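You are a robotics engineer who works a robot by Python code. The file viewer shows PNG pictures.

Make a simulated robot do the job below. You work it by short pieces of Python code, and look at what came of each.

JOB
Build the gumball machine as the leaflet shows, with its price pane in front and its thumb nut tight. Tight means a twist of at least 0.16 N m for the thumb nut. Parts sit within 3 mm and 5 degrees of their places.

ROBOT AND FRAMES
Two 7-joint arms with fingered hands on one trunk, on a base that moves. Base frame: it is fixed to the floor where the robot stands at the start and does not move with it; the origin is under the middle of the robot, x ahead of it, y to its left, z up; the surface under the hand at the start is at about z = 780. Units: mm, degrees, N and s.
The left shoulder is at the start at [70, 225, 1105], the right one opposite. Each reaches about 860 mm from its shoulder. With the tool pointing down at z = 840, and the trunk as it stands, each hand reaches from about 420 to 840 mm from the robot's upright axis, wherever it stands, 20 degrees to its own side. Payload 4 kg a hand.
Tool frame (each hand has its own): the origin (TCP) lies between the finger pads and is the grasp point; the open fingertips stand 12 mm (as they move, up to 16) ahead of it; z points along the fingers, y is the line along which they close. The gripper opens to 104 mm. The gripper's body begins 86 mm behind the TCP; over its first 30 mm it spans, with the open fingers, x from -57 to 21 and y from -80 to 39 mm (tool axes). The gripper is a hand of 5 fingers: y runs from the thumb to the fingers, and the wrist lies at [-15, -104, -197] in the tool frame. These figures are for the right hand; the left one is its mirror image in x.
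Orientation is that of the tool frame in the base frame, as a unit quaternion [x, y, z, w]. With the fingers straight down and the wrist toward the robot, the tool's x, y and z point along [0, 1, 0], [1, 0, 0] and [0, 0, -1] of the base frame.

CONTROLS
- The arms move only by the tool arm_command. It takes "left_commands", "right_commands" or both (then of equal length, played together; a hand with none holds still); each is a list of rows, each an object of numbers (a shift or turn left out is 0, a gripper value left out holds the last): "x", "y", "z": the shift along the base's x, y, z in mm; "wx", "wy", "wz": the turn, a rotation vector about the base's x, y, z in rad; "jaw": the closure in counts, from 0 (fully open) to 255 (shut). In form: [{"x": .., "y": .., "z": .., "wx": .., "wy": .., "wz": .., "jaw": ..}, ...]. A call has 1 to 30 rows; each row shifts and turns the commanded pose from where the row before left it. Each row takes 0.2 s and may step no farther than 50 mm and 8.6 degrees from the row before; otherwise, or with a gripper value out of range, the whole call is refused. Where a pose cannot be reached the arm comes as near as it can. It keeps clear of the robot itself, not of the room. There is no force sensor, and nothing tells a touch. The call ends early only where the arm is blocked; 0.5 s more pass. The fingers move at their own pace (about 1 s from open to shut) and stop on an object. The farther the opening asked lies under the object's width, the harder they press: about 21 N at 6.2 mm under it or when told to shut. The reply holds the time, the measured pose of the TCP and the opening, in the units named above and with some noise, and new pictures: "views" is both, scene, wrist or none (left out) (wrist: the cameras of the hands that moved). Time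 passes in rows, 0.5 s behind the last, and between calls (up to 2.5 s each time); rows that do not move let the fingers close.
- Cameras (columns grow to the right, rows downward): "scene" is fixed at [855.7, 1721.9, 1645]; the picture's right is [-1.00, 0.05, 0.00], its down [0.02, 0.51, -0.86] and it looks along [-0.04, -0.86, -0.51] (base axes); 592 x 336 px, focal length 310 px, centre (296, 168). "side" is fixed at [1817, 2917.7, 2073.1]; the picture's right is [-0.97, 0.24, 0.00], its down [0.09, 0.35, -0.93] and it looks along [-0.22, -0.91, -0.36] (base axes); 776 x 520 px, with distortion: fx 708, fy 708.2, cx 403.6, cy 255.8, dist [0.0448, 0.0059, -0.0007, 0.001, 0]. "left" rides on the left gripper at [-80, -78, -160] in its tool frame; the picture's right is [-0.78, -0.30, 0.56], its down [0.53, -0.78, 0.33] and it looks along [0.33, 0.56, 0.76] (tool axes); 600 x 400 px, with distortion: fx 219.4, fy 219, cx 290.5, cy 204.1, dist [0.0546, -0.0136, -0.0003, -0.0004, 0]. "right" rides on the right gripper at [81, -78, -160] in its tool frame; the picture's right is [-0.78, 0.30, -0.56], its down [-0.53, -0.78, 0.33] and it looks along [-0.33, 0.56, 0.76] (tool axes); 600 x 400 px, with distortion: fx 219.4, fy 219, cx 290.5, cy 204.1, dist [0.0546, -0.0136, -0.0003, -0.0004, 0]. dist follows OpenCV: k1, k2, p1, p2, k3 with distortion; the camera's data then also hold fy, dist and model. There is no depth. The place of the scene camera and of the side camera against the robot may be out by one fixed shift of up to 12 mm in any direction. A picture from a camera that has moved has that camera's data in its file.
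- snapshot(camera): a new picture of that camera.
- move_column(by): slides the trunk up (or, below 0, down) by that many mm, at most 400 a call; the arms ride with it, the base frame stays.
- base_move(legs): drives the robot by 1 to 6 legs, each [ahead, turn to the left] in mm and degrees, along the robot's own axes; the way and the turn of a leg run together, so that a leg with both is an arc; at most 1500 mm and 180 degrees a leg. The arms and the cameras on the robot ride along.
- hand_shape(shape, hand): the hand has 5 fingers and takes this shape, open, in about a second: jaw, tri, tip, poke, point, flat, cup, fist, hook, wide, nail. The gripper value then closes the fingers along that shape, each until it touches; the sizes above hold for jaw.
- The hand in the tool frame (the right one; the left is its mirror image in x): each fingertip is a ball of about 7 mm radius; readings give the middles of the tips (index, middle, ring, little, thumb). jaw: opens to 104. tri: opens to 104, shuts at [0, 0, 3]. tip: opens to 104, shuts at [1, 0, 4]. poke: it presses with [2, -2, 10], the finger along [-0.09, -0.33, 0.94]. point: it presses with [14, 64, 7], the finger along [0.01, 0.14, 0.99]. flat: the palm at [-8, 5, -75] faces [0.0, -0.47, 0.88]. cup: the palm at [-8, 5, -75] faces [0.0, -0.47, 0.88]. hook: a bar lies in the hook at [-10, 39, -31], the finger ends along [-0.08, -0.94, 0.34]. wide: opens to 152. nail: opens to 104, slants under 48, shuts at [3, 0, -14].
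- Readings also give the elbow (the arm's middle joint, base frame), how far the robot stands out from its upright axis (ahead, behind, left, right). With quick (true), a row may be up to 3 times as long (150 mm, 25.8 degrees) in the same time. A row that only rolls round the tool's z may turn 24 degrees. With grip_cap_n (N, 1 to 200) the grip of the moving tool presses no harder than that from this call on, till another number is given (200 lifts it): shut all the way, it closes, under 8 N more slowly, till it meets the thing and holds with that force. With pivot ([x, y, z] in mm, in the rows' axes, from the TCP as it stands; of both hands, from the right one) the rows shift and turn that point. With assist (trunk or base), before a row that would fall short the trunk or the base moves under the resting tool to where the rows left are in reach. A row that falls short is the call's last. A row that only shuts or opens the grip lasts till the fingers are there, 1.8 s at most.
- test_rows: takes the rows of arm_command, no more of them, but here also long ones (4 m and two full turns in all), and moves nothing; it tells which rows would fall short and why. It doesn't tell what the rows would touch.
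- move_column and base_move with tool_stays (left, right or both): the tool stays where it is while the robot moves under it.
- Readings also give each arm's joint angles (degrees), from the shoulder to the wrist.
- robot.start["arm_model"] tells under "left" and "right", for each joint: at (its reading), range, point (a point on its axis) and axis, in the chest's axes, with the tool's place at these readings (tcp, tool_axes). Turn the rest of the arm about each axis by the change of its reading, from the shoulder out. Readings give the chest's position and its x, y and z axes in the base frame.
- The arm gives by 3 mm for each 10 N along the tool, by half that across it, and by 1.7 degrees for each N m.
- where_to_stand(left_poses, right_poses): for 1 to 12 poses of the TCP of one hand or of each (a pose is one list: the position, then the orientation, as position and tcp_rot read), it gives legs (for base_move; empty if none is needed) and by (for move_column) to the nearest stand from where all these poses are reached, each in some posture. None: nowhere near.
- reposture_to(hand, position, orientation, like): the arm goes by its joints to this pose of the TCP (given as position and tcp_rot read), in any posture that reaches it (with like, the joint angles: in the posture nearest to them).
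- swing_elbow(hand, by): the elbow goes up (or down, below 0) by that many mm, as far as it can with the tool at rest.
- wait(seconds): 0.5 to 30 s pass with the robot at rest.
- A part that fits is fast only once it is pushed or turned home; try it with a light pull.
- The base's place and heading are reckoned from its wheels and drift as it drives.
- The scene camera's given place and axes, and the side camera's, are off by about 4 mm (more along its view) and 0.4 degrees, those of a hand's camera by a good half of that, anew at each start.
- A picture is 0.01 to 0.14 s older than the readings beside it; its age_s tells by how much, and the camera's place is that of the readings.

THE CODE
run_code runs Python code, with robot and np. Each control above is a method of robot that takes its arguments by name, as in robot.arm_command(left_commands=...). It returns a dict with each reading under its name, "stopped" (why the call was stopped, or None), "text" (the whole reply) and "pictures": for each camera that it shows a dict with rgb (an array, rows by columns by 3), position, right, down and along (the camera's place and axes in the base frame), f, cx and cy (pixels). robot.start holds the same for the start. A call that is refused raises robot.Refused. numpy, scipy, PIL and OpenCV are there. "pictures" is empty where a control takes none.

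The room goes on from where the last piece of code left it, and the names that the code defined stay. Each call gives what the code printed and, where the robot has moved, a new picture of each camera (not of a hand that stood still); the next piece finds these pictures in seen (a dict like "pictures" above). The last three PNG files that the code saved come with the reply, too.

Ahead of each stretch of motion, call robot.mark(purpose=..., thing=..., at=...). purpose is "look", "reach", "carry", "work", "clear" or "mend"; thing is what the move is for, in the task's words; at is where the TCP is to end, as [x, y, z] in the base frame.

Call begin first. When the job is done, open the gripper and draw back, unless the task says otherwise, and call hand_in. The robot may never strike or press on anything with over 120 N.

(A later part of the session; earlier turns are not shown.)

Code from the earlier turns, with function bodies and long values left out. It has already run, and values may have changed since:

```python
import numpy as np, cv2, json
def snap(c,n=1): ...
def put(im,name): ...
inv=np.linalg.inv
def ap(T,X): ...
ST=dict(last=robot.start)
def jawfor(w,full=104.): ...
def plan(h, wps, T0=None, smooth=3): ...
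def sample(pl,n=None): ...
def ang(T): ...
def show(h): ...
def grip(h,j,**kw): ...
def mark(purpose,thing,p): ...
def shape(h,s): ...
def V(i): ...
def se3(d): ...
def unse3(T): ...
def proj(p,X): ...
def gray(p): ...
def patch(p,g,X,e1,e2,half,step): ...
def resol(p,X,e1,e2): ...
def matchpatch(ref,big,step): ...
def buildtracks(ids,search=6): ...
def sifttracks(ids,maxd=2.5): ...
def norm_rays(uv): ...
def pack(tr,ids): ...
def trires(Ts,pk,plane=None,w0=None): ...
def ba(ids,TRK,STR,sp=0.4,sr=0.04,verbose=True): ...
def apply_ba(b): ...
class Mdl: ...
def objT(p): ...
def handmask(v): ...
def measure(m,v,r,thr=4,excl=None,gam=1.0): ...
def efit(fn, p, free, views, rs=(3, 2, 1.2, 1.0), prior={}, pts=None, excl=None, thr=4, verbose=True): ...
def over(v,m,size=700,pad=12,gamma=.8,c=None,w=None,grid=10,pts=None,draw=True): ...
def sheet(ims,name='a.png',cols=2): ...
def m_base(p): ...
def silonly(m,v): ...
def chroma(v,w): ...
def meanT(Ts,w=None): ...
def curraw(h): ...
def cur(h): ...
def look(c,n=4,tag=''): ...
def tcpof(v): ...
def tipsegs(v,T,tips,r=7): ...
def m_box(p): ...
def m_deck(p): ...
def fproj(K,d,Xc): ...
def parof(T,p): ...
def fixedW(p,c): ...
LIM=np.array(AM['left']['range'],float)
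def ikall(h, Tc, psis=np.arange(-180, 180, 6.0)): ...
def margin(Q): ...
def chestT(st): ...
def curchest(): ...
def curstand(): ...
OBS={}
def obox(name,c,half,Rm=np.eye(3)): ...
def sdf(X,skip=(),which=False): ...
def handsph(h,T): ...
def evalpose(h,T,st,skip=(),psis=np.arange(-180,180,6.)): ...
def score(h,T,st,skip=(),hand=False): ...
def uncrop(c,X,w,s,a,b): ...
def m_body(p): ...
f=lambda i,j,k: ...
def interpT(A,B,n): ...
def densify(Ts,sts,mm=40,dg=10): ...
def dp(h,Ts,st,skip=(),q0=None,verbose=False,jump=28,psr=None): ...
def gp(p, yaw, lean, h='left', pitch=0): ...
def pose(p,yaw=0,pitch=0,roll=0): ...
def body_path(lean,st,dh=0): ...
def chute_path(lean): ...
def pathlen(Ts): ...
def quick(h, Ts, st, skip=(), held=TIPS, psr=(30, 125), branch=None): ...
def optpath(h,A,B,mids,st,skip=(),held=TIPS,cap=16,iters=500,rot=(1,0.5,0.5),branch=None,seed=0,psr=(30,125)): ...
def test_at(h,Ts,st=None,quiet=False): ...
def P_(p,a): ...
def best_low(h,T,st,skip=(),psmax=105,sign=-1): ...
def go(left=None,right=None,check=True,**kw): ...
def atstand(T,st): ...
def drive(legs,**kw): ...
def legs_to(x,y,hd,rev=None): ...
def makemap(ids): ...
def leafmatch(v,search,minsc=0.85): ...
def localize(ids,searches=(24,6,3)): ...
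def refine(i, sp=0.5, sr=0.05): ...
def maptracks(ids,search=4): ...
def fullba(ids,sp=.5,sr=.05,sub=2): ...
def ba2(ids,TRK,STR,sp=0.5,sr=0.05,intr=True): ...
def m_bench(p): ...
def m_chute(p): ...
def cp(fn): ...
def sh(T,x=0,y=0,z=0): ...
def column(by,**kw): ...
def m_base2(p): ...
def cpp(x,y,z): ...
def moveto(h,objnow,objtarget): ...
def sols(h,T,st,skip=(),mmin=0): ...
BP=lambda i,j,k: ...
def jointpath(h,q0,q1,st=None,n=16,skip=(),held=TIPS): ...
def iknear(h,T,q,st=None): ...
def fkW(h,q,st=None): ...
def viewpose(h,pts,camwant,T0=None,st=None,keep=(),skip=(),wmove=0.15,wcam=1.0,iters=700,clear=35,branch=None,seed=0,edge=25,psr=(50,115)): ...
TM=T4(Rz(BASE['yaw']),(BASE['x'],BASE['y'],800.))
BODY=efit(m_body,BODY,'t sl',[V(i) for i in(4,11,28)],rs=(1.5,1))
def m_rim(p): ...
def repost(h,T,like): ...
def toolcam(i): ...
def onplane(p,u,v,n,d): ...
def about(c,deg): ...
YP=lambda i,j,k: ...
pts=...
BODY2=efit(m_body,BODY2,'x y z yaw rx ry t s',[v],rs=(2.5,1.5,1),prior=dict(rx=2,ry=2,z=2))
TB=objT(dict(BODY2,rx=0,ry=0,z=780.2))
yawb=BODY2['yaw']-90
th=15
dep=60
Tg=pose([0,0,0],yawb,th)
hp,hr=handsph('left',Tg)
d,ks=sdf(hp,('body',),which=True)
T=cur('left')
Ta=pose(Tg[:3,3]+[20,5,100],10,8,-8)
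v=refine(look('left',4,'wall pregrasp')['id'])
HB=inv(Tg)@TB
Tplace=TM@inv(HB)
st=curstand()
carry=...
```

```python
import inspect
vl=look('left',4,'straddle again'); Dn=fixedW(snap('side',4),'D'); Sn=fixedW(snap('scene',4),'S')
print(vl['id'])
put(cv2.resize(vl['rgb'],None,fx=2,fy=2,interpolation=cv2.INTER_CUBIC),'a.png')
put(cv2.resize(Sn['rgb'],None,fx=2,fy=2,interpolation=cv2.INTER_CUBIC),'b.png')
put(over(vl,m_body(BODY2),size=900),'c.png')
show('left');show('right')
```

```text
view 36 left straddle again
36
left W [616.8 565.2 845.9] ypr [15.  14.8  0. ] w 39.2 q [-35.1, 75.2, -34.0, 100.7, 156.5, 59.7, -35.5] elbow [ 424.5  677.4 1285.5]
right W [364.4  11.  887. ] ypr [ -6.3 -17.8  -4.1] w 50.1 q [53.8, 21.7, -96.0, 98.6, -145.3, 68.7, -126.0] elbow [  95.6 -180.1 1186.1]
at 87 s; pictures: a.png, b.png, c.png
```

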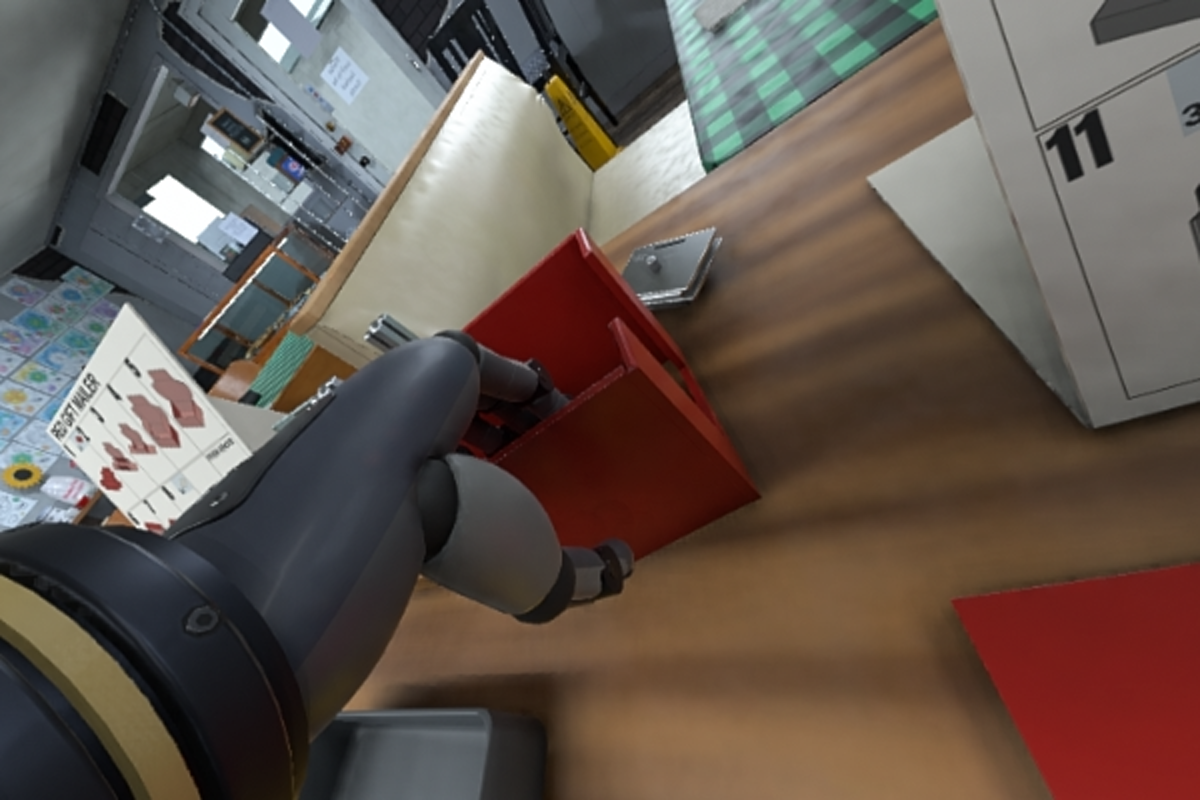

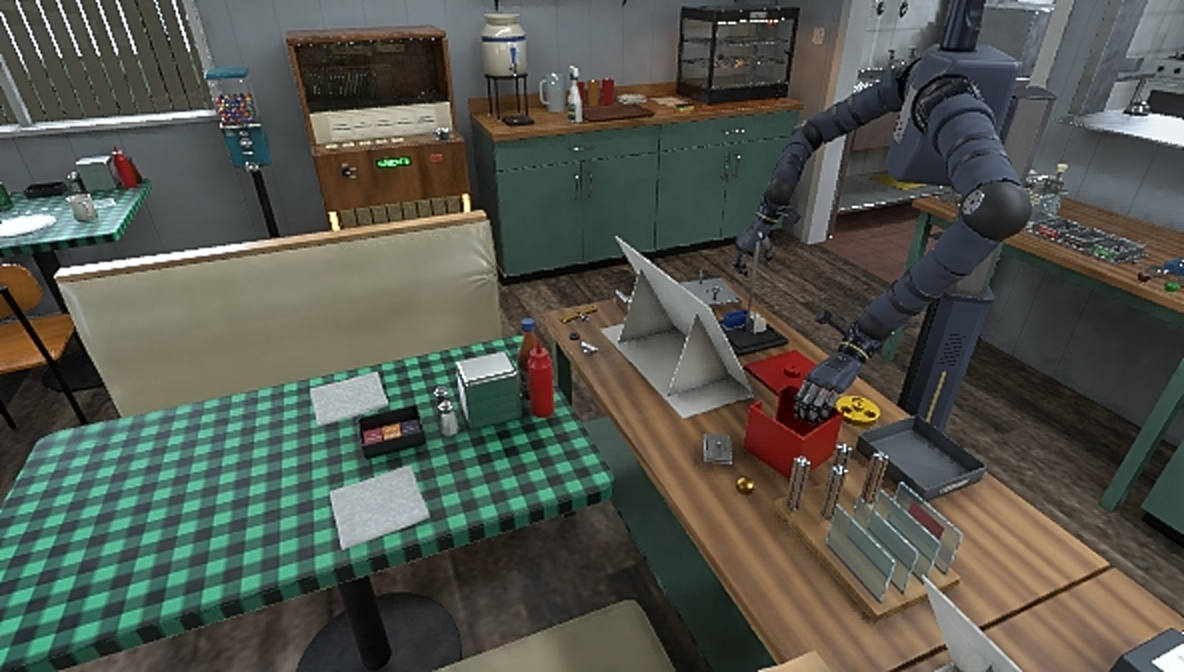

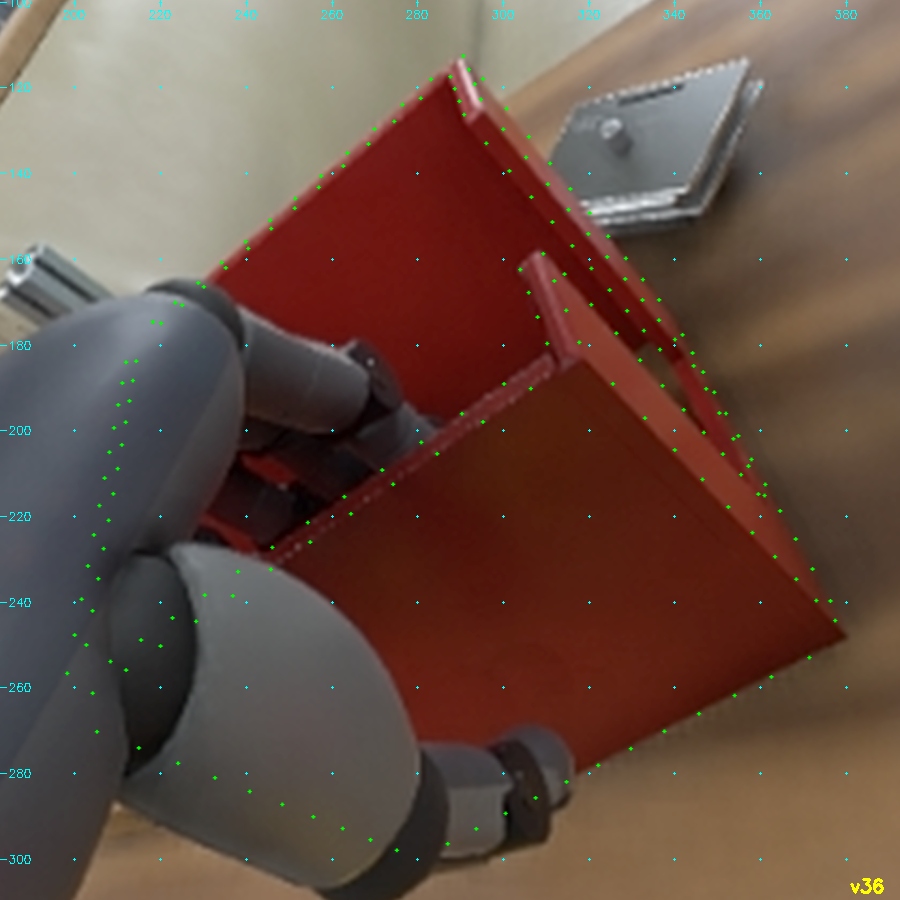

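```python
mark('reach','red body',Tg)
go(left=[(Tg,8,None)],smooth=2)
r=grip('left',255)
v=look('left',4,'body gripped')
put(over(v,m_body(BODY2),size=900),'a.png')
```

```text
left W [617.4 564.3 833. ] ypr [15.  15.3 -0.3] w 39.2 q [-33.5, 72.0, -34.4, 97.9, 154.5, 58.8, -36.3] elbow [ 417.9  680.3 1268.5]
   err [ 1.  -0.4  0.1] [-0.2 -0.4  0.1] rows 3
left W [616.1 564.3 832.2] ypr [14.9 15.  -0.3] w 0.8 q [-33.7, 72.2, -34.5, 97.9, 154.5, 58.5, -36.0] elbow [ 418.3  679.3 1269.7]
   tips [[-3.6, 4.8, 4.6], [9.7, 5.1, 2.5], [28.4, 5.1, 0.6], [42.3, 9.0, -12.9], [-0.2, -9.1, 2.1]]
view 37 left body gripped
at 91 s; pictures: scene, left, side, a.png
```

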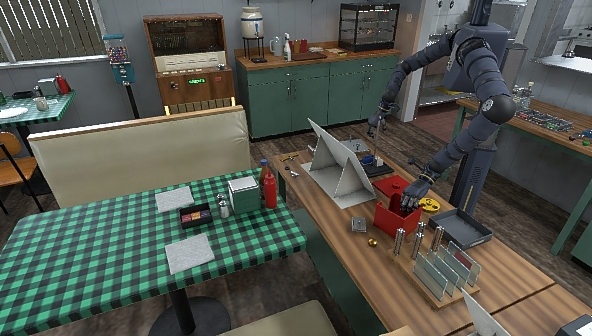

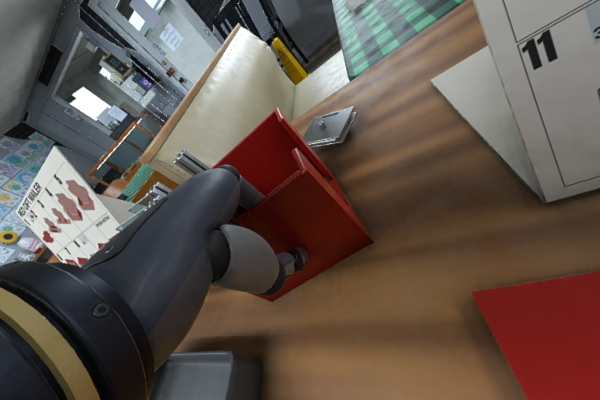

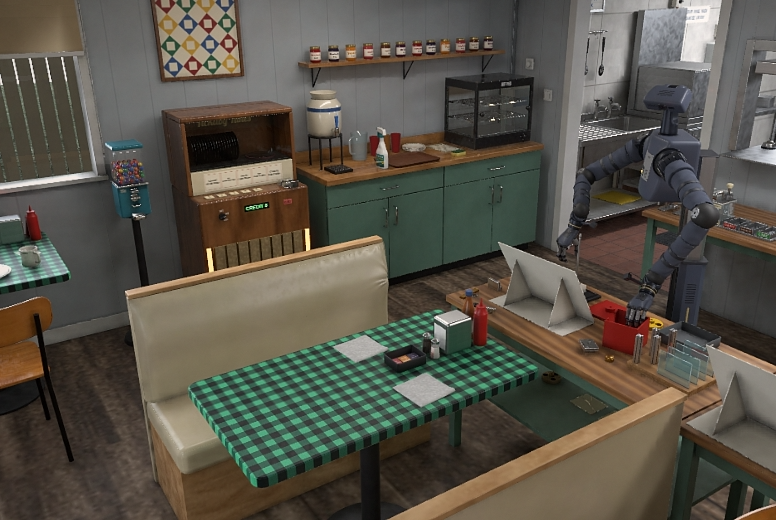

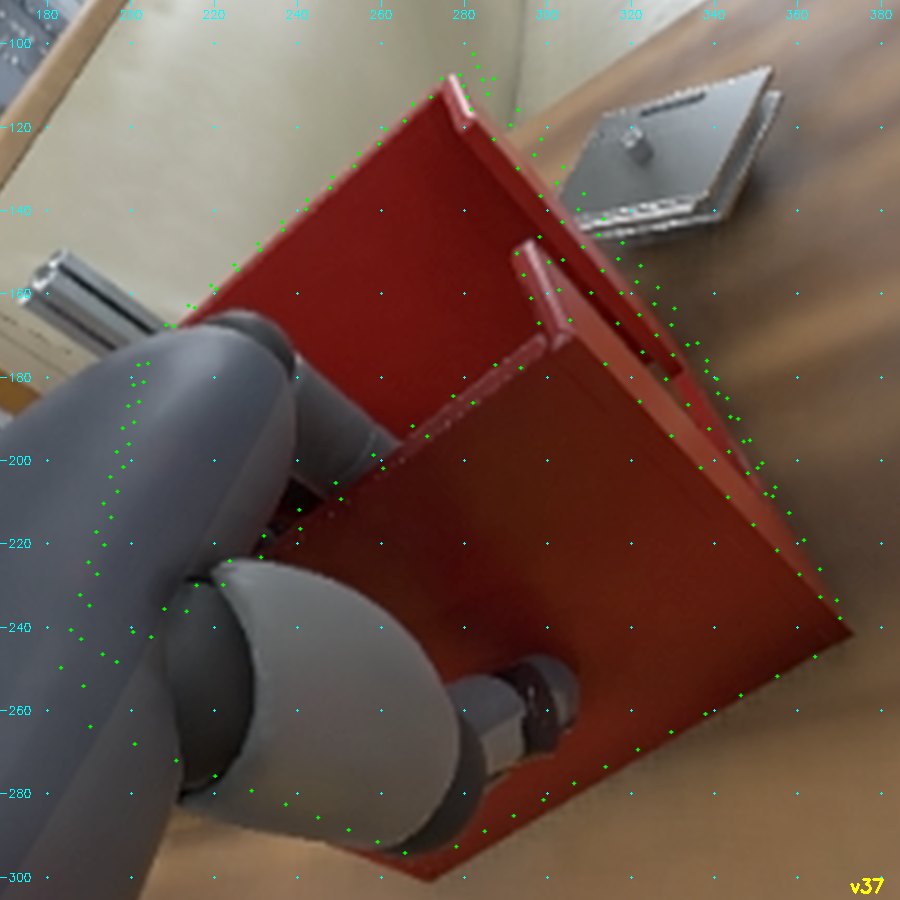

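```python
B37=efit(m_body,dict(BODY2,yaw=108),'x y z yaw rx ry',[V(37)],rs=(5,3,2,1.2,1.0))
mark('carry','red body',Tplace)
go(left=[(sh(cur('left'),z=25),12,None)],smooth=2)
v=look('left',4,'body lifted')
pb=parof(tcpof(v)@inv(tcpof(V(37)))@objT(B37),B37)
put(over(v,m_body(pb),size=900),'a.png')
print(ST['last']['left_fingertips'])
```

```text
x=668.60(0.23) y=590.08(0.16) z=780.18(0.17) yaw=109.10(0.15) rx=1.69(0.09) ry=-1.34(0.10)
   n/medres: [(37, 93, 0.4)]
left W [615.9 567.4 858.5] ypr [15.1 15.3 -0.1] w 0.7 q [-37.1, 77.9, -33.6, 103.1, 156.8, 61.4, -33.4] elbow [ 434.9  678.6 1298.2]
   err [-0.2  3.1  1.3] [ 0.3 -0.2  0.2] rows 4
view 38 left body lifted
[[-3.6, 4.8, 4.6], [9.7, 5.1, 2.5], [27.7, 5.0, -0.2], [42.3, 9.0, -12.9], [-0.2, -9.1, 2.1]]
at 92 s; pictures: scene, left, side, a.png
```

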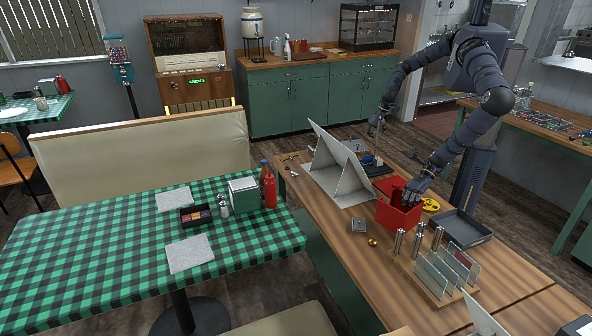

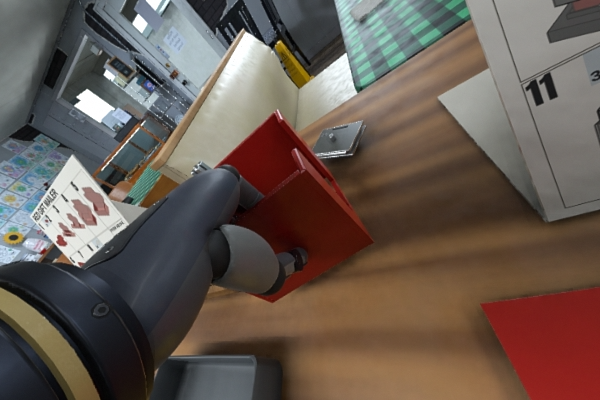

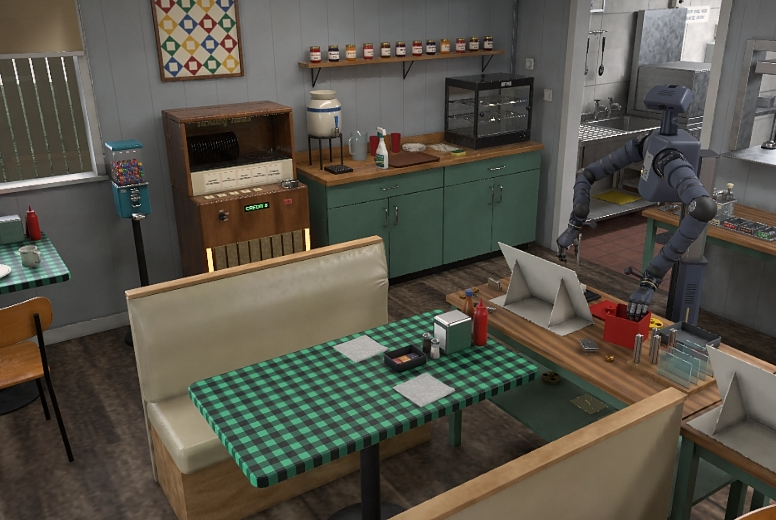

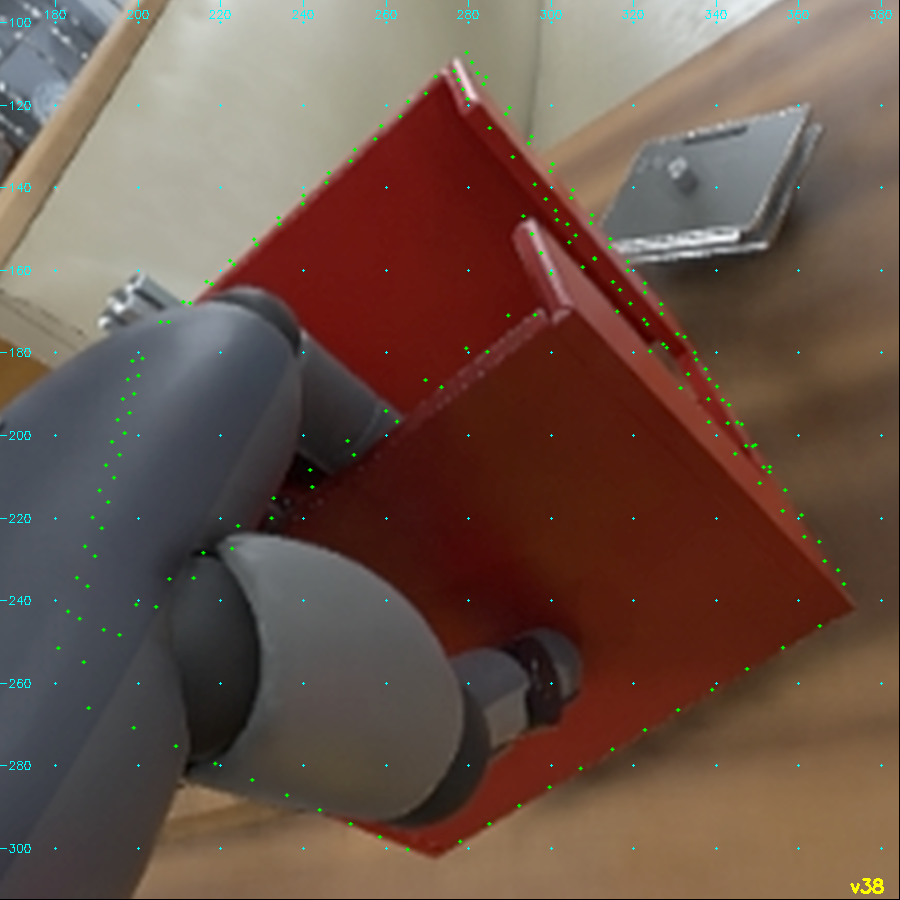

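```python
v=V(38)
cb=lambda sx,sy,top:(lambda p: ap(objT(p),np.array([[sx*p['a']/2,(sy*p['a']/2 if abs(sy)==1 else np.sign(sy)*p['s']/2),p['h']*top]])))
P38=[(v,cb(-1,1,0),(373.8,241.3),.5),(v,cb(1,1,0),(272.3,302.3),.5),(v,cb(-1,1,1),(305.2,169.2),.7),(v,cb(-1,.5,1),(295.5,147.5),.7),(v,cb(-1,-1,1),(277.7,108.5),.5)]
B38=efit(m_body,pb,'x y z yaw rx ry',[v],rs=(0,1.2,1.0,.8),pts=P38)
put(over(v,m_body(B38),size=900),'a.png')
HB2=inv(tcpof(v))@objT(B38);print(HB2.round(3))
print('wall mid in tool at tip', ap(HB2,np.array([[0,B38['a']/2-2.5,50.]])))
Tplace=TM@inv(HB2);print(Tplace[:3,3],ang(Tplace))
```

```text
x=669.80(0.23) y=594.74(0.13) z=804.57(0.19) yaw=108.42(0.05) rx=0.35(0.08) ry=-0.07(0.07)
   n/medres: [(38, 105, 0.13)]
[[ 1.  -0.1 -0.  12.5]
 [-0.1 -1.   0.3 42.8]
 [-0.  -0.3 -1.  67.6]
 [ 0.   0.   0.   1. ]]
wall mid in tool at tip [[ 8.9 -1.5  3.3]]
[485.2 234.  853.6] [-93.5  15.6  -0.1]
at 92 s; pictures: a.png
```

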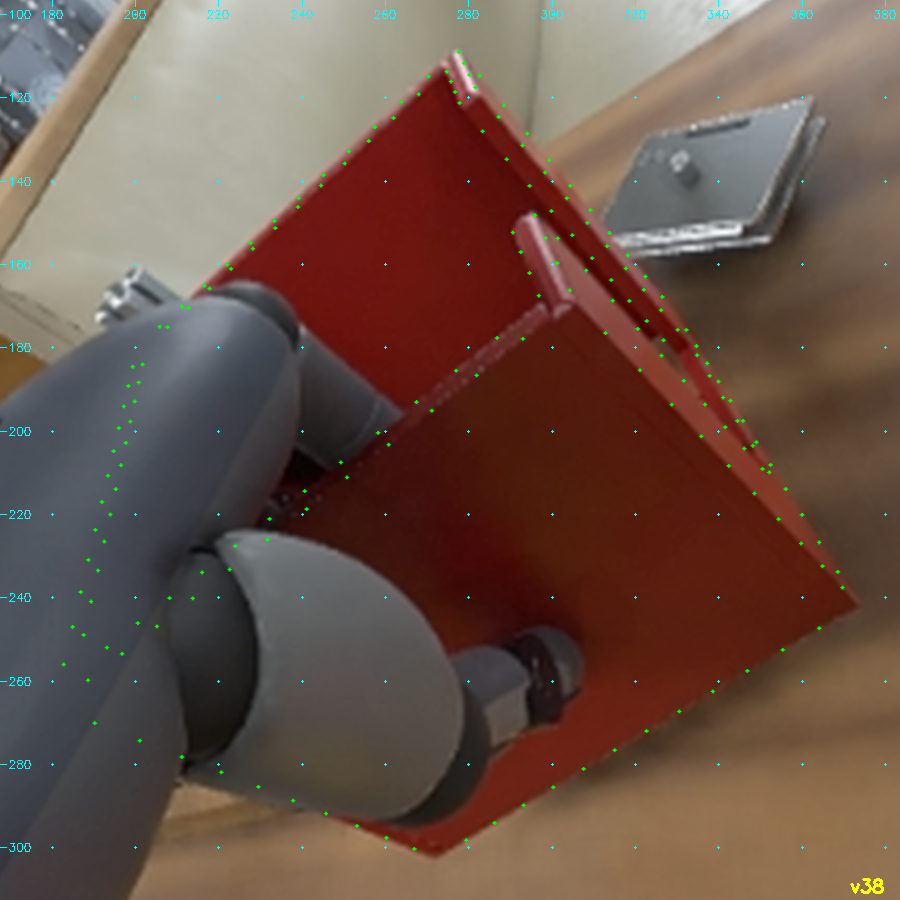

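```python
def pathTs(h,wps,smooth=3,k=1):
    pl=plan(h,wps,smooth=smooth);Ts,js=sample(pl);return Ts
def clearance(h,Ts,heldpts=None,skip=(),verbose=True):
    out=[]
    for T in Ts:
        hp,hr=handsph(h,T);a=(sdf(hp,skip)-hr).min();b=sdf(ap(T,heldpts),skip).min() if heldpts is not None else 0
        out.append((a,b))
    out=np.array(out)
    if verbose: print('hand',out[:,0].round().astype(int).tolist());print('held',out[:,1].round().astype(int).tolist())
    return out
g=np.linspace(-62.7,62.7,15)
bp=np.array([[x,y,z] for x in g for y in g for z in(0,30,55,80,109) if max(abs(x),abs(y))>62])
bpH=ap(HB2,bp)
Tc=cur('left')
W1=[(sh(Tc,z=70,x=5,y=-10),35,None),(pose([640,520,1050],-40,15),42,None),(pose([580,385,1115],-82,15),42,None),(pose([535,320,1155],-93,15.5),42,None),(sh(Tplace,z=298),35,None),(sh(Tplace,z=240),30,None),(sh(Tplace,z=75),35,None)]
Ts=pathTs('left',W1)
print(len(Ts));clearance('left',Ts,bpH,skip=('body',))
print([int((T@HB2)[2,3]) for T in Ts])
print(OBS['rod'],OBS['posts'])
test_at('left',[w[0] for w in W1]+[Tplace])
```

```text
30
hand [93, 102, 117, 130, 142, 153, 166, 170, 172, 175, 170, 163, 156, 154, 156, 163, 178, 201, 195, 171, 147, 126, 103, 78, 57, 46, 46, 46, 46, 46]
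held [24, 33, 42, 59, 73, 92, 75, 55, 37, 21, 21, 25, 19, 13, 37, 62, 91, 62, 35, 29, 35, 52, 58, 58, 58, 58, 58, 58, 35, 27]
[804, 813, 838, 868, 889, 906, 922, 938, 954, 971, 986, 1000, 1012, 1024, 1035, 1046, 1059, 1075, 1092, 1099, 1099, 1093, 1075, 1045, 1012, 978, 943, 909, 884, 874]
(array([[   1. ,    0. ,    0. , -493.7],
       [   0. ,    1. ,    0. , -173.6],
       [   0. ,    0. ,    1. , -935. ],
       [   0. ,    0. ,    0. ,    1. ]]), array([  4.,   4., 136.])) (array([[   1.,    0.,    0., -715.],
       [   0.,    1.,    0., -770.],
       [   0.,    0.,    1., -850.],
       [   0.,    0.,    0.,    1.]]), array([70., 50., 60.]))
left left hand would fall short: row 7, 8 (row 7: joint 1 at its end (1 is at the shoulder); short by 55.0 mm and 0.0 degrees; another posture of the arm reaches the last pose; with assist the robot looks for a place from which the rows are in reach)
at 92 s; pictures: scene, side
```

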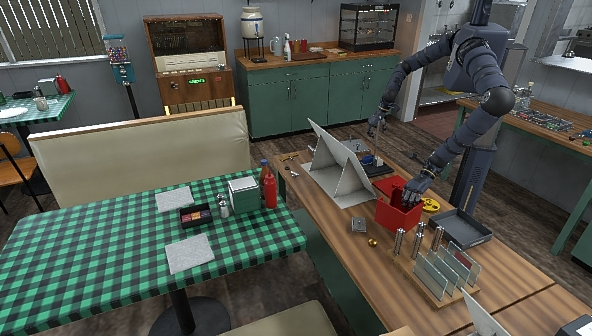

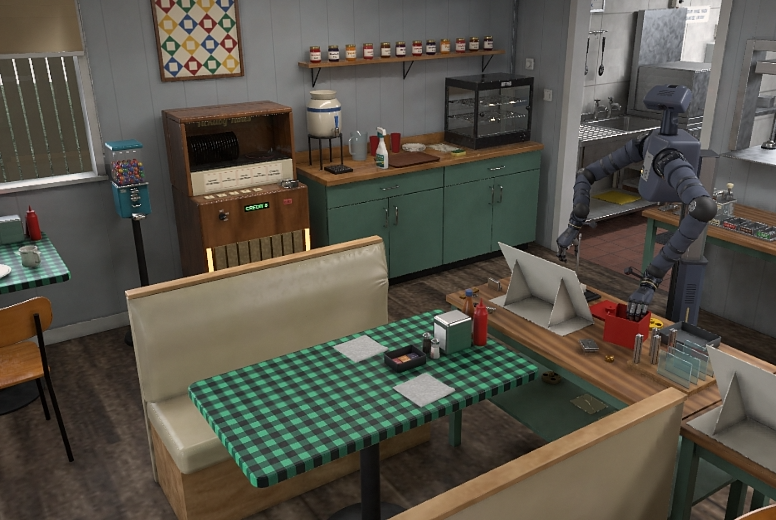

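```python
def testpath(h,wps,smooth=3,extra=(),quiet=True,st=None):
    pl=plan(h,wps,smooth=smooth);Ts,js=sample(pl)
    if len(Ts)-1+len(extra)>30: Ts,js=sample(pl,30-len(extra))
    return test_at(h,list(Ts[1:])+list(extra),st,quiet=quiet),Ts
print(curstand())
import itertools
res_=[]
for (x2,y2,z2,w2),(x3,y3,z3,w3),(x4,y4,z4) in itertools.product([(650,520,1050,-40),(620,530,1050,-40),(610,520,1060,-30)],[(590,380,1100,-80),(570,400,1120,-80),(550,400,1120,-70),(560,420,1120,-90)],[(540,310,1150),(510,315,1155)]):
    W=[(sh(Tc,z=70,x=5,y=-10),35,None),(pose([x2,y2,z2],w2,15),42,None),(pose([x3,y3,z3],w3,15),42,None),(pose([x4,y4,z4],-93,15.5),42,None),(sh(Tplace,z=295),35,None),(sh(Tplace,z=75),35,None)]
    ok,Ts=testpath('left',W,extra=[Tplace]);c=clearance('left',Ts,bpH,skip=('body',),verbose=False)
    print((x2,y2,z2,w2),(x3,y3,z3,w3),(x4,y4,z4),ok,c[2:].min(0).round())
```

```text
(np.float64(58.94580970466763), np.float64(282.6421370165916), np.float64(-39.89095872639396), np.float64(1372.2))
(650, 520, 1050, -40) (590, 380, 1100, -80) (540, 310, 1150) False [46.  0.]
(650, 520, 1050, -40) (590, 380, 1100, -80) (510, 315, 1155) False [46. -1.]
(650, 520, 1050, -40) (570, 400, 1120, -80) (540, 310, 1150) False [46. 12.]
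(650, 520, 1050, -40) (570, 400, 1120, -80) (510, 315, 1155) False [46. 12.]
(650, 520, 1050, -40) (550, 400, 1120, -70) (540, 310, 1150) False [46. 14.]
(650, 520, 1050, -40) (550, 400, 1120, -70) (510, 315, 1155) False [46. 13.]
(650, 520, 1050, -40) (560, 420, 1120, -90) (540, 310, 1150) False [46. 15.]
(650, 520, 1050, -40) (560, 420, 1120, -90) (510, 315, 1155) False [46. 16.]
(620, 530, 1050, -40) (590, 380, 1100, -80) (540, 310, 1150) False [46. 14.]
(620, 530, 1050, -40) (590, 380, 1100, -80) (510, 315, 1155) False [46. 14.]
(620, 530, 1050, -40) (570, 400, 1120, -80) (540, 310, 1150) False [46. 23.]
(620, 530, 1050, -40) (570, 400, 1120, -80) (510, 315, 1155) False [46. 27.]
(620, 530, 1050, -40) (550, 400, 1120, -70) (540, 310, 1150) False [46. 23.]
(620, 530, 1050, -40) (550, 400, 1120, -70) (510, 315, 1155) False [46. 27.]
(620, 530, 1050, -40) (560, 420, 1120, -90) (540, 310, 1150) False [46. 25.]
(620, 530, 1050, -40) (560, 420, 1120, -90) (510, 315, 1155) False [46. 27.]
(610, 520, 1060, -30) (590, 380, 1100, -80) (540, 310, 1150) False [46. 22.]
(610, 520, 1060, -30) (590, 380, 1100, -80) (510, 315, 1155) False [46. 24.]
(610, 520, 1060, -30) (570, 400, 1120, -80) (540, 310, 1150) False [46. 23.]
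(610, 520, 1060, -30) (570, 400, 1120, -80) (510, 315, 1155) False [46. 27.]
(610, 520, 1060, -30) (550, 400, 1120, -70) (540, 310, 1150) False [46. 23.]
(610, 520, 1060, -30) (550, 400, 1120, -70) (510, 315, 1155) False [46. 27.]
(610, 520, 1060, -30) (560, 420, 1120, -90) (540, 310, 1150) False [46. 25.]
(610, 520, 1060, -30) (560, 420, 1120, -90) (510, 315, 1155) False [46. 27.]
at 92 s; pictures: scene, side
```

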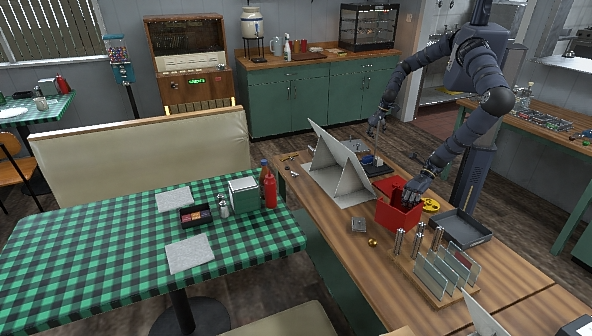

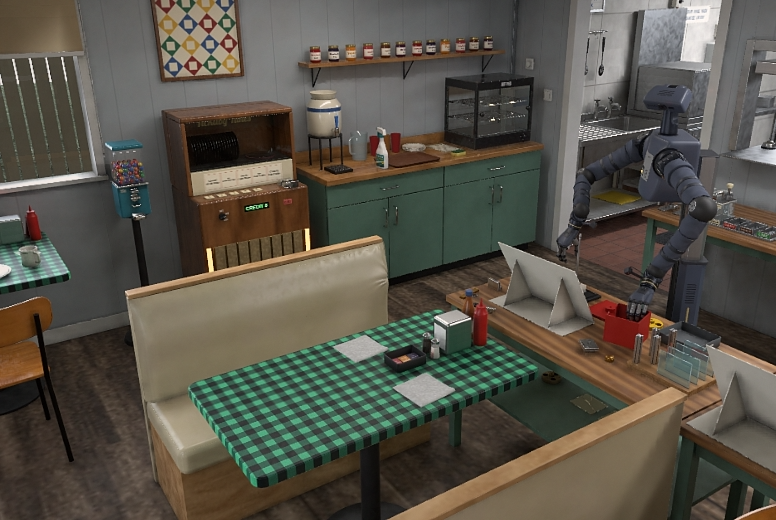

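```python
W=[(sh(Tc,z=70,x=5,y=-10),35,None),(pose([620,530,1050],-40,15),42,None),(pose([560,400,1120],-80,15),42,None),(pose([515,315,1152],-93,15.5),42,None),(sh(Tplace,z=295),35,None),(sh(Tplace,z=75),35,None)]
ok,Ts=testpath('left',W,extra=[Tplace],quiet=False)
print([ (i,T[:3,3].round().tolist()) for i,T in enumerate(Ts)][14:])
st=curstand()
for w in W+[(Tplace,)]:
    print(w[0][:3,3].round(),ang(w[0]).round());sols('left',w[0],st,skip=('body',))
print(LIM)
test_at('left',[sh(Tg,z=90), pose([650,520,1050],-40,15), pose([590,380,1100],-80,15), pose([540,310,1145],-90,15), sh(Tplace,z=285), sh(Tplace,z=100), Tplace])
```

```text
left left hand would fall short: row 26, 27, 28, 29 (row 26: joint 1 at its end (1 is at the shoulder); short by 19.0 mm and 0.0 degrees; another posture of the arm reaches the last pose; with assist the robot looks for a place from which the rows are in reach)
[(14, [580.0, 443.0, 1097.0]), (15, [569.0, 419.0, 1110.0]), (16, [555.0, 390.0, 1123.0]), (17, [537.0, 357.0, 1136.0]), (18, [520.0, 323.0, 1147.0]), (19, [506.0, 289.0, 1151.0]), (20, [494.0, 257.0, 1148.0]), (21, [487.0, 238.0, 1133.0]), (22, [485.0, 234.0, 1103.0]), (23, [485.0, 234.0, 1068.0]), (24, [485.0, 234.0, 1033.0]), (25, [485.0, 234.0, 998.0]), (26, [485.0, 234.0, 963.0]), (27, [485.0, 234.0, 938.0]), (28, [485.0, 234.0, 929.0])]
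[621. 557. 929.] [15. 15. -0.]
  ps -24..-24 best -24 s=2 [15, -17, 88, 116, 18, -57, -43] hand 134
  ps 18..108 best 48 s=28 [-37, 10, 40, 116, 0, -45, 38] hand 134
  ps -24..-24 best -24 s=2 [15, -17, 88, 116, -162, 57, 137] hand 134
  ps 108..108 best 108 s=0 [-64, 53, 19, 116, 164, 54, -73] hand 134
[ 620.  530. 1050.] [-40.  15.   0.]
  ps -12..78 best 30 s=29 [-23, 16, 70, 115, 70, -82, -45] hand 188
  ps 78..120 best 114 s=17 [85, 130, -120, 115, 135, -12, -64] hand 188
  ps 126..144 best 132 s=23 [63, 124, -112, 115, -136, -12, -145] hand 188
  ps -12..78 best 30 s=29 [-23, 16, 70, 115, -110, 82, 135] hand 188
  ps 78..144 best 144 s=26 [45, 121, -104, 115, 69, 21, 14] hand 188
[ 560.  400. 1120.] [-80.  15.   0.]
  ps 18..78 best 42 s=20 [-27, 32, 57, 124, 93, -90, -47] hand 198
  ps 48..120 best 90 s=20 [103, 126, -114, 124, 119, -48, -59] hand 198
  ps 144..144 best 144 s=11 [19, 124, -70, 124, -153, -31, -136] hand 198
  ps 18..78 best 42 s=20 [-27, 32, 57, 124, -87, 90, 133] hand 198
  ps 48..144 best 90 s=20 [103, 126, -114, 124, -61, 48, 121] hand 198
[ 515.  315. 1152.] [-93.  16.  -0.]
  ps 18..78 best 30 s=11 [-11, 30, 44, 133, 91, -100, -37] hand 178
  ps 36..120 best 54 s=11 [150, 134, -135, 133, 99, -78, -39] hand 178
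  ps 138..144 best 144 s=11 [4, 128, -48, 133, -148, -28, -138] hand 178
  ps 18..78 best 30 s=11 [-11, 30, 44, 133, -89, 100, 143] hand 178
  ps 36..144 best 54 s=11 [150, 134, -135, 133, -81, 78, 141] hand 178
[ 485.  234. 1149.] [-93.  16.  -0.]
  ps 12..90 best 12 s=5 [3, 15, 30, 139, 73, -110, -31] hand 120
  ps 84..120 best 90 s=5 [118, 102, -130, 139, 96, -36, -24] hand 120
  ps 132..144 best 132 s=5 [-8, 120, -25, 139, -140, -9, -139] hand 120
  ps 12..90 best 12 s=5 [3, 15, 30, 139, -107, 110, 149] hand 120
  ps 84..120 best 90 s=5 [118, 102, -130, 139, -84, 36, 156] hand 120
  ps 126..126 best 126 s=5 [-3, 115, -27, 139, -3, 7, 83] hand 120
  ps 132..144 best 132 s=5 [-8, 120, -25, 139, 40, 9, 41] hand 120
[485. 234. 929.] [-93.  16.  -0.]
  ps 6..114 best 30 s=29 [-21, 15, 17, 115, 67, -73, -66] hand 46
  ps 126..132 best 126 s=15 [66, 75, -123, 115, -102, -9, 157] hand 46
  ps 6..114 best 30 s=29 [-21, 15, 17, 115, -113, 73, 114] hand 46
  ps 120..132 best 120 s=29 [47, 77, -102, 115, 57, 4, -6] hand 46
[485. 234. 854.] [-93.  16.  -0.]
  ps 6..108 best 48 s=43 [-22, 26, 3, 101, 77, -53, -74] hand 46
  ps 126..144 best 138 s=14 [62, 63, -131, 101, -101, -22, 158] hand 46
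  ps 90..90 best 90 s=0 [169, 123, 147, 101, 104, -20, -74] hand 46
  ps 6..144 best 48 s=43 [-22, 26, 3, 101, -103, 53, 106] hand 46
  ps 90..90 best 90 s=0 [169, 123, 147, 101, -76, 20, 106] hand 46
[[ -66.  170.]
 [ -23.  147.]
 [-147.  147.]
 [   2.  144.]
 [-164.  164.]
 [-115.  115.]
 [-172.  172.]]
left left hand would fall short: row 6, 7 (row 6: joint 1 at its end (1 is at the shoulder); short by 31.0 mm and 0.0 degrees; another posture of the arm reaches the last pose; with assist the robot looks for a place from which the rows are in reach)
at 92 s; pictures: scene, side
```

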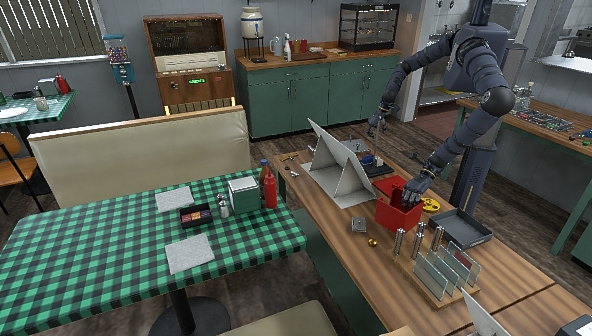

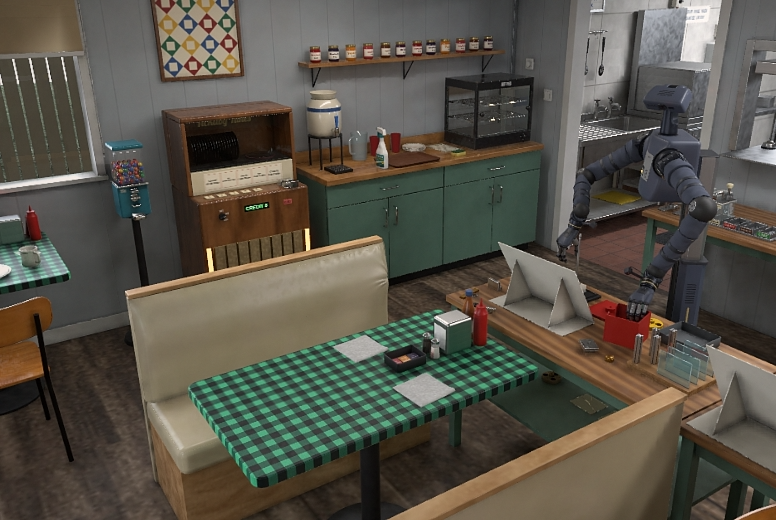

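```python
st=curstand()
for dz in (0,35,70):
  s2=(st[0],st[1],st[2],st[3]+dz)
  for mid in ([(620,530,1050,-40),(560,400,1120,-80),(515,315,1150,-93)],[(630,530,1050,-25),(570,400,1120,-55),(520,310,1150,-80)],[(640,540,1040,-50),(580,430,1120,-93),(530,320,1150,-100)]):
    W=[(sh(Tc,z=70,x=5,y=-10),35,None)]+[(pose(m[:3],m[3],15),42,None) for m in mid]+[(sh(Tplace,z=290),35,None),(sh(Tplace,z=75),35,None)]
    print(dz,mid,end=' ');ok,Ts=testpath('left',W,extra=[Tplace],quiet=False,st=s2);c=clearance('left',Ts,bpH,skip=('body',),verbose=False);print('   ',c[2:].min(0).round())
```

```text
0 [(620, 530, 1050, -40), (560, 400, 1120, -80), (515, 315, 1150, -93)] left left hand would fall short: row 26, 27, 28, 29 (row 26: joint 1 at its end (1 is at the shoulder); short by 20.0 mm and 0.0 degrees; another posture of the arm reaches the last pose; with assist the robot looks for a place from which the rows are in reach)
    [46. 22.]
0 [(630, 530, 1050, -25), (570, 400, 1120, -55), (520, 310, 1150, -80)] left every row is in reach
    [46. 21.]
0 [(640, 540, 1040, -50), (580, 430, 1120, -93), (530, 320, 1150, -100)] left left hand would fall short: row 27, 28, 29, 30 (row 27: joint 1 at its end (1 is at the shoulder); short by 19.0 mm and 0.0 degrees; another posture of the arm reaches the last pose; with assist the robot looks for a place from which the rows are in reach)
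    [46. 23.]
35 [(620, 530, 1050, -40), (560, 400, 1120, -80), (515, 315, 1150, -93)] left left hand would fall short: row 25, 26, 27, 28, 29 (row 25: joint 1 at its end (1 is at the shoulder); short by 20.0 mm and 0.0 degrees; another posture of the arm reaches the last pose; with assist the robot looks for a place from which the rows are in reach)
    [46. 22.]
35 [(630, 530, 1050, -25), (570, 400, 1120, -55), (520, 310, 1150, -80)] left left hand would fall short: row 23, 24, 25, 26, 27 (row 23: joint 1 at its end (1 is at the shoulder); short by 23.0 mm and 0.0 degrees; another posture of the arm reaches the last pose; with assist the robot looks for a place from which the rows are in reach)
    [46. 21.]
35 [(640, 540, 1040, -50), (580, 430, 1120, -93), (530, 320, 1150, -100)] left left hand would fall short: row 26, 27, 28, 29, 30 (row 26: joint 1 at its end (1 is at the shoulder); short by 17.0 mm and 0.0 degrees; another posture of the arm reaches the last pose; with assist the robot looks for a place from which the rows are in reach)
    [46. 23.]
70 [(620, 530, 1050, -40), (560, 400, 1120, -80), (515, 315, 1150, -93)] left left hand would fall short: row 24, 25, 26, 27, 28, 29 (row 24: joint 1 at its end (1 is at the shoulder); short by 21.0 mm and 0.0 degrees; another posture of the arm reaches the last pose; with assist the robot looks for a place from which the rows are in reach)
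    [46. 22.]
70 [(630, 530, 1050, -25), (570, 400, 1120, -55), (520, 310, 1150, -80)] left every row is in reach
    [46. 21.]
70 [(640, 540, 1040, -50), (580, 430, 1120, -93), (530, 320, 1150, -100)] left left hand would fall short: row 25, 26, 27, 28, 29, 30 (row 25: joint 1 at its end (1 is at the shoulder); short by 15.0 mm and 0.0 degrees; another posture of the arm reaches the last pose; with assist the robot looks for a place from which the rows are in reach)
    [46. 23.]
at 92 s; pictures: scene, side
```

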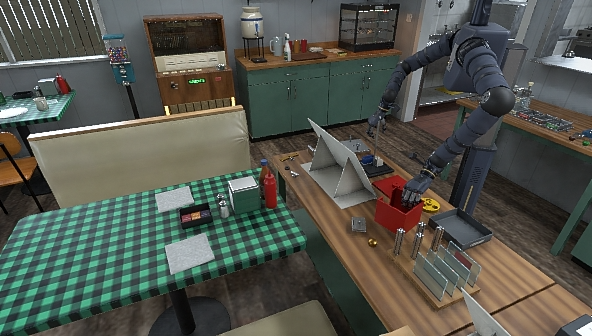

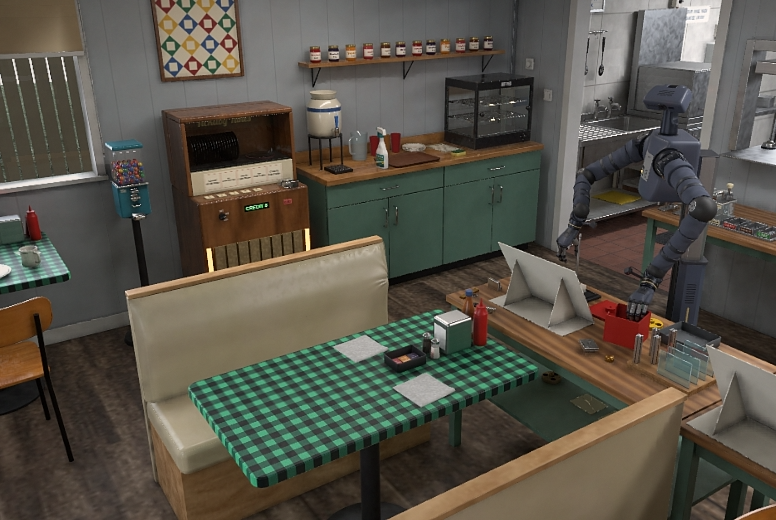

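```python
mid=[(630,530,1050,-25),(570,400,1120,-55),(520,310,1152,-80)]
W=[(sh(Tc,z=70,x=5,y=-10),35,None)]+[(pose(m[:3],m[3],15),42,None) for m in mid]+[(sh(Tplace,z=295),35,None)]
Ts=pathTs('left',W);clearance('left',Ts,bpH,skip=('body',))
mark('carry','red body',Tplace)
go(left=W)
v=look('left',4,'body over rod')
pb=parof(tcpof(v)@HB2,B38);print(pb)
put(over(v,m_body(pb),size=900),'a.png')
print(ST['last']['left_fingertips'])
testpath('left',[(sh(Tplace,z=75),35,None)],extra=[Tplace],quiet=False);
```

```text
hand [93, 101, 117, 130, 144, 159, 175, 180, 185, 185, 179, 178, 185, 197, 212, 209, 189, 165, 140, 125, 120]
held [24, 33, 42, 58, 71, 90, 78, 60, 41, 28, 38, 37, 45, 71, 96, 59, 27, 25, 38, 56, 63]
left W [ 484.4  233.9 1147.7] ypr [-93.5  15.   -0.3] w 0.0 q [-15.7, 129.3, -23.0, 139.1, 70.2, 17.3, 14.1] elbow [ 478.5  563.1 1563.9]
   err [-0.9 -0.1 -0.8] [0.6 0.1 0. ] rows 20
view 39 left body over rod
{'x': np.float64(492.9801073919296), 'y': np.float64(174.3150626936967), 'z': np.float64(1093.510589541624), 'yaw': np.float64(-0.15176556171521), 'a': 125.35110973491784, 't': 4.956297292070933, 'h': 109.32512308803572, 's': 62.18354835243854, 'sl': 11.133312160176242, 'rx': np.float64(0.6087397510167111), 'ry': np.float64(0.09951777106882281)}
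[[-5.2, 5.3, 4.2], [11.5, 6.3, 2.6], [27.9, 5.9, -0.1], [41.2, 10.5, -13.0], [-0.2, -9.1, 2.1]]
left left hand would fall short: row 7, 8, 9, 10 (row 7: joint 1 at its end (1 is at the shoulder); short by 26.0 mm and 0.0 degrees; another posture of the arm reaches the last pose; with assist the robot looks for a place from which the rows are in reach)
at 97 s; pictures: scene, left, side, a.png
```

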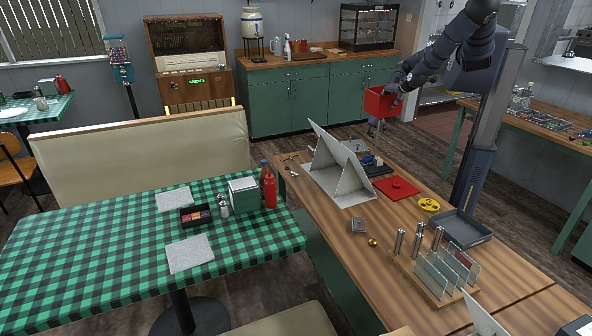

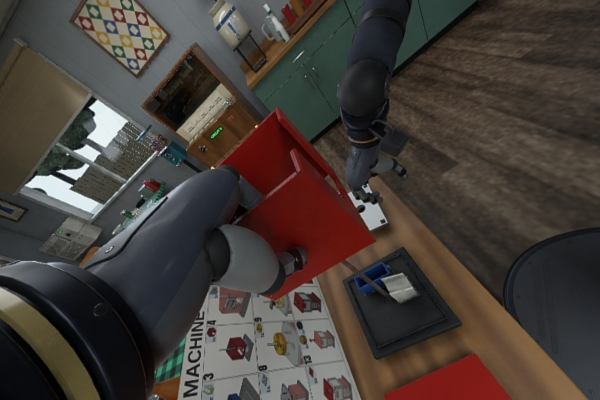

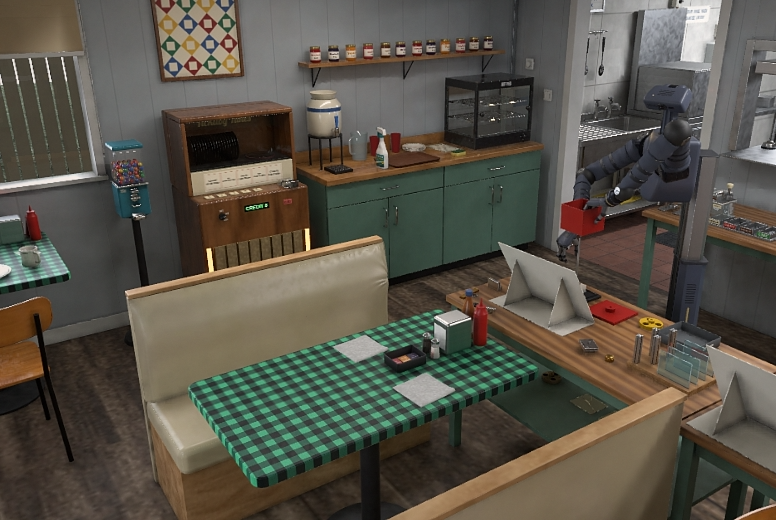

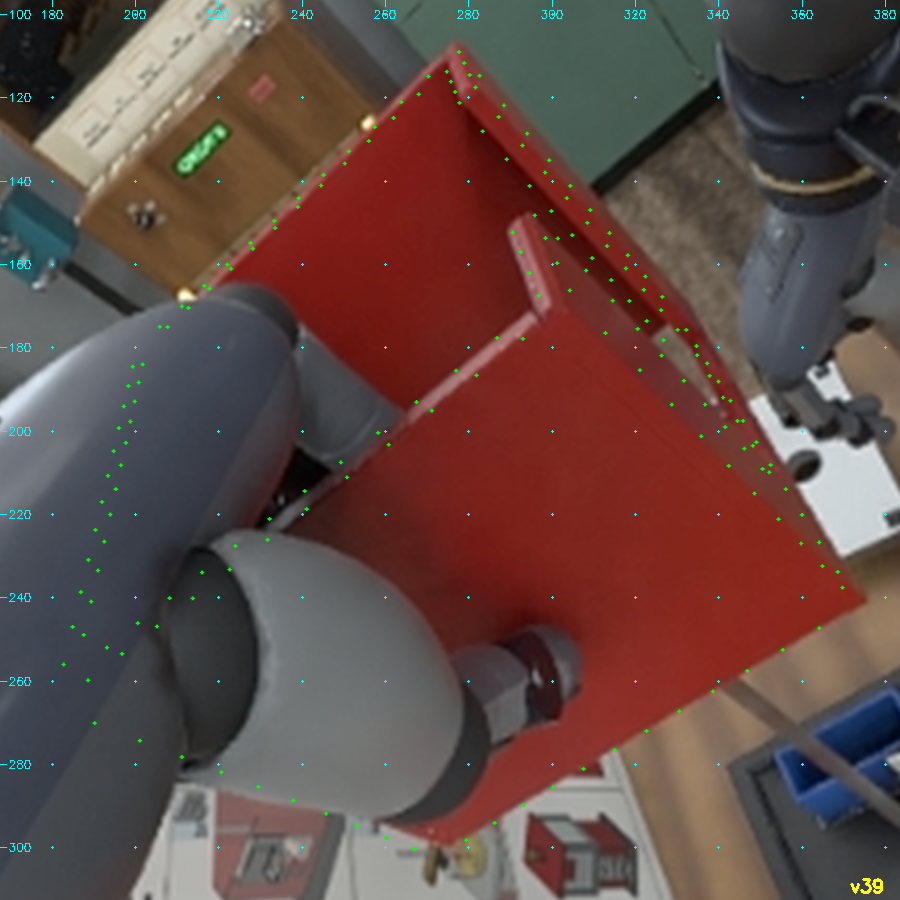

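```python
v=V(39)
P39=[(v,cb(-1,1,0),(375.6,240.6),.5),(v,cb(1,1,0),(274.7,300.2),.5),(v,cb(-1,-1,1),(277.2,106.8),.5),(v,cb(-1,.5,1),(294,147.3),.7)]
B39=efit(m_body,pb,'x y z yaw rx ry',[v],rs=(0,1.2,1.0,.8),pts=P39)
HB3=inv(tcpof(v))@objT(B39);Tplace=TM@inv(HB3);print(Tplace[:3,3],ang(Tplace))
put(over(v,m_body(B39),size=900),'a.png')
st=curstand();print(st)
for dz in(-100,-150,-190,-220):
    s2=(st[0],st[1],st[2],st[3]+dz)
    print(dz);test_at('left',[sh(cur('left'),z=dz),sh(Tplace,z=70),Tplace,sh(Tplace,z=-6),sh(Tplace,z=75),sh(Tplace,z=110,y=30)],s2)
    test_at('right',[cur('right')],s2); sols('right',cur('right'),s2)
```

```text
x=489.29(0.08) y=173.68(0.18) z=1093.56(0.14) yaw=-1.59(0.06) rx=0.01(0.08) ry=1.80(0.06)
   n/medres: [(39, 107, 0.11)]
[485.8 233.9 853.9] [-92.1  15.    1.5]
(np.float64(58.75302236282361), np.float64(282.39147181991547), np.float64(-39.89095520111893), np.float64(1372.7))
-100
left every row is in reach
right every row is in reach
  ps 0..144 best 78 s=33 [64, 24, -93, 111, 45, -79, 56] hand 106
  ps 30..144 best 90 s=33 [74, 23, -104, 111, -131, 71, -117] hand 106
-150
left every row is in reach
right every row is in reach
  ps -6..144 best 78 s=29 [68, 24, -89, 115, 50, -84, 57] hand 106
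  ps 24..144 best 78 s=29 [68, 24, -89, 115, -130, 84, -123] hand 106
-190
left every row is in reach
right every row is in reach
  ps 36..144 best 78 s=27 [72, 24, -86, 117, 56, -88, 57] hand 106
  ps 36..144 best 78 s=27 [72, 24, -86, 117, -124, 88, -123] hand 106
-220
left every row is in reach
right every row is in reach
  ps 42..144 best 84 s=26 [80, 24, -89, 118, 62, -86, 59] hand 106
  ps 42..144 best 84 s=26 [80, 24, -89, 118, -118, 86, -121] hand 106
at 97 s; pictures: scene, side, a.png
```

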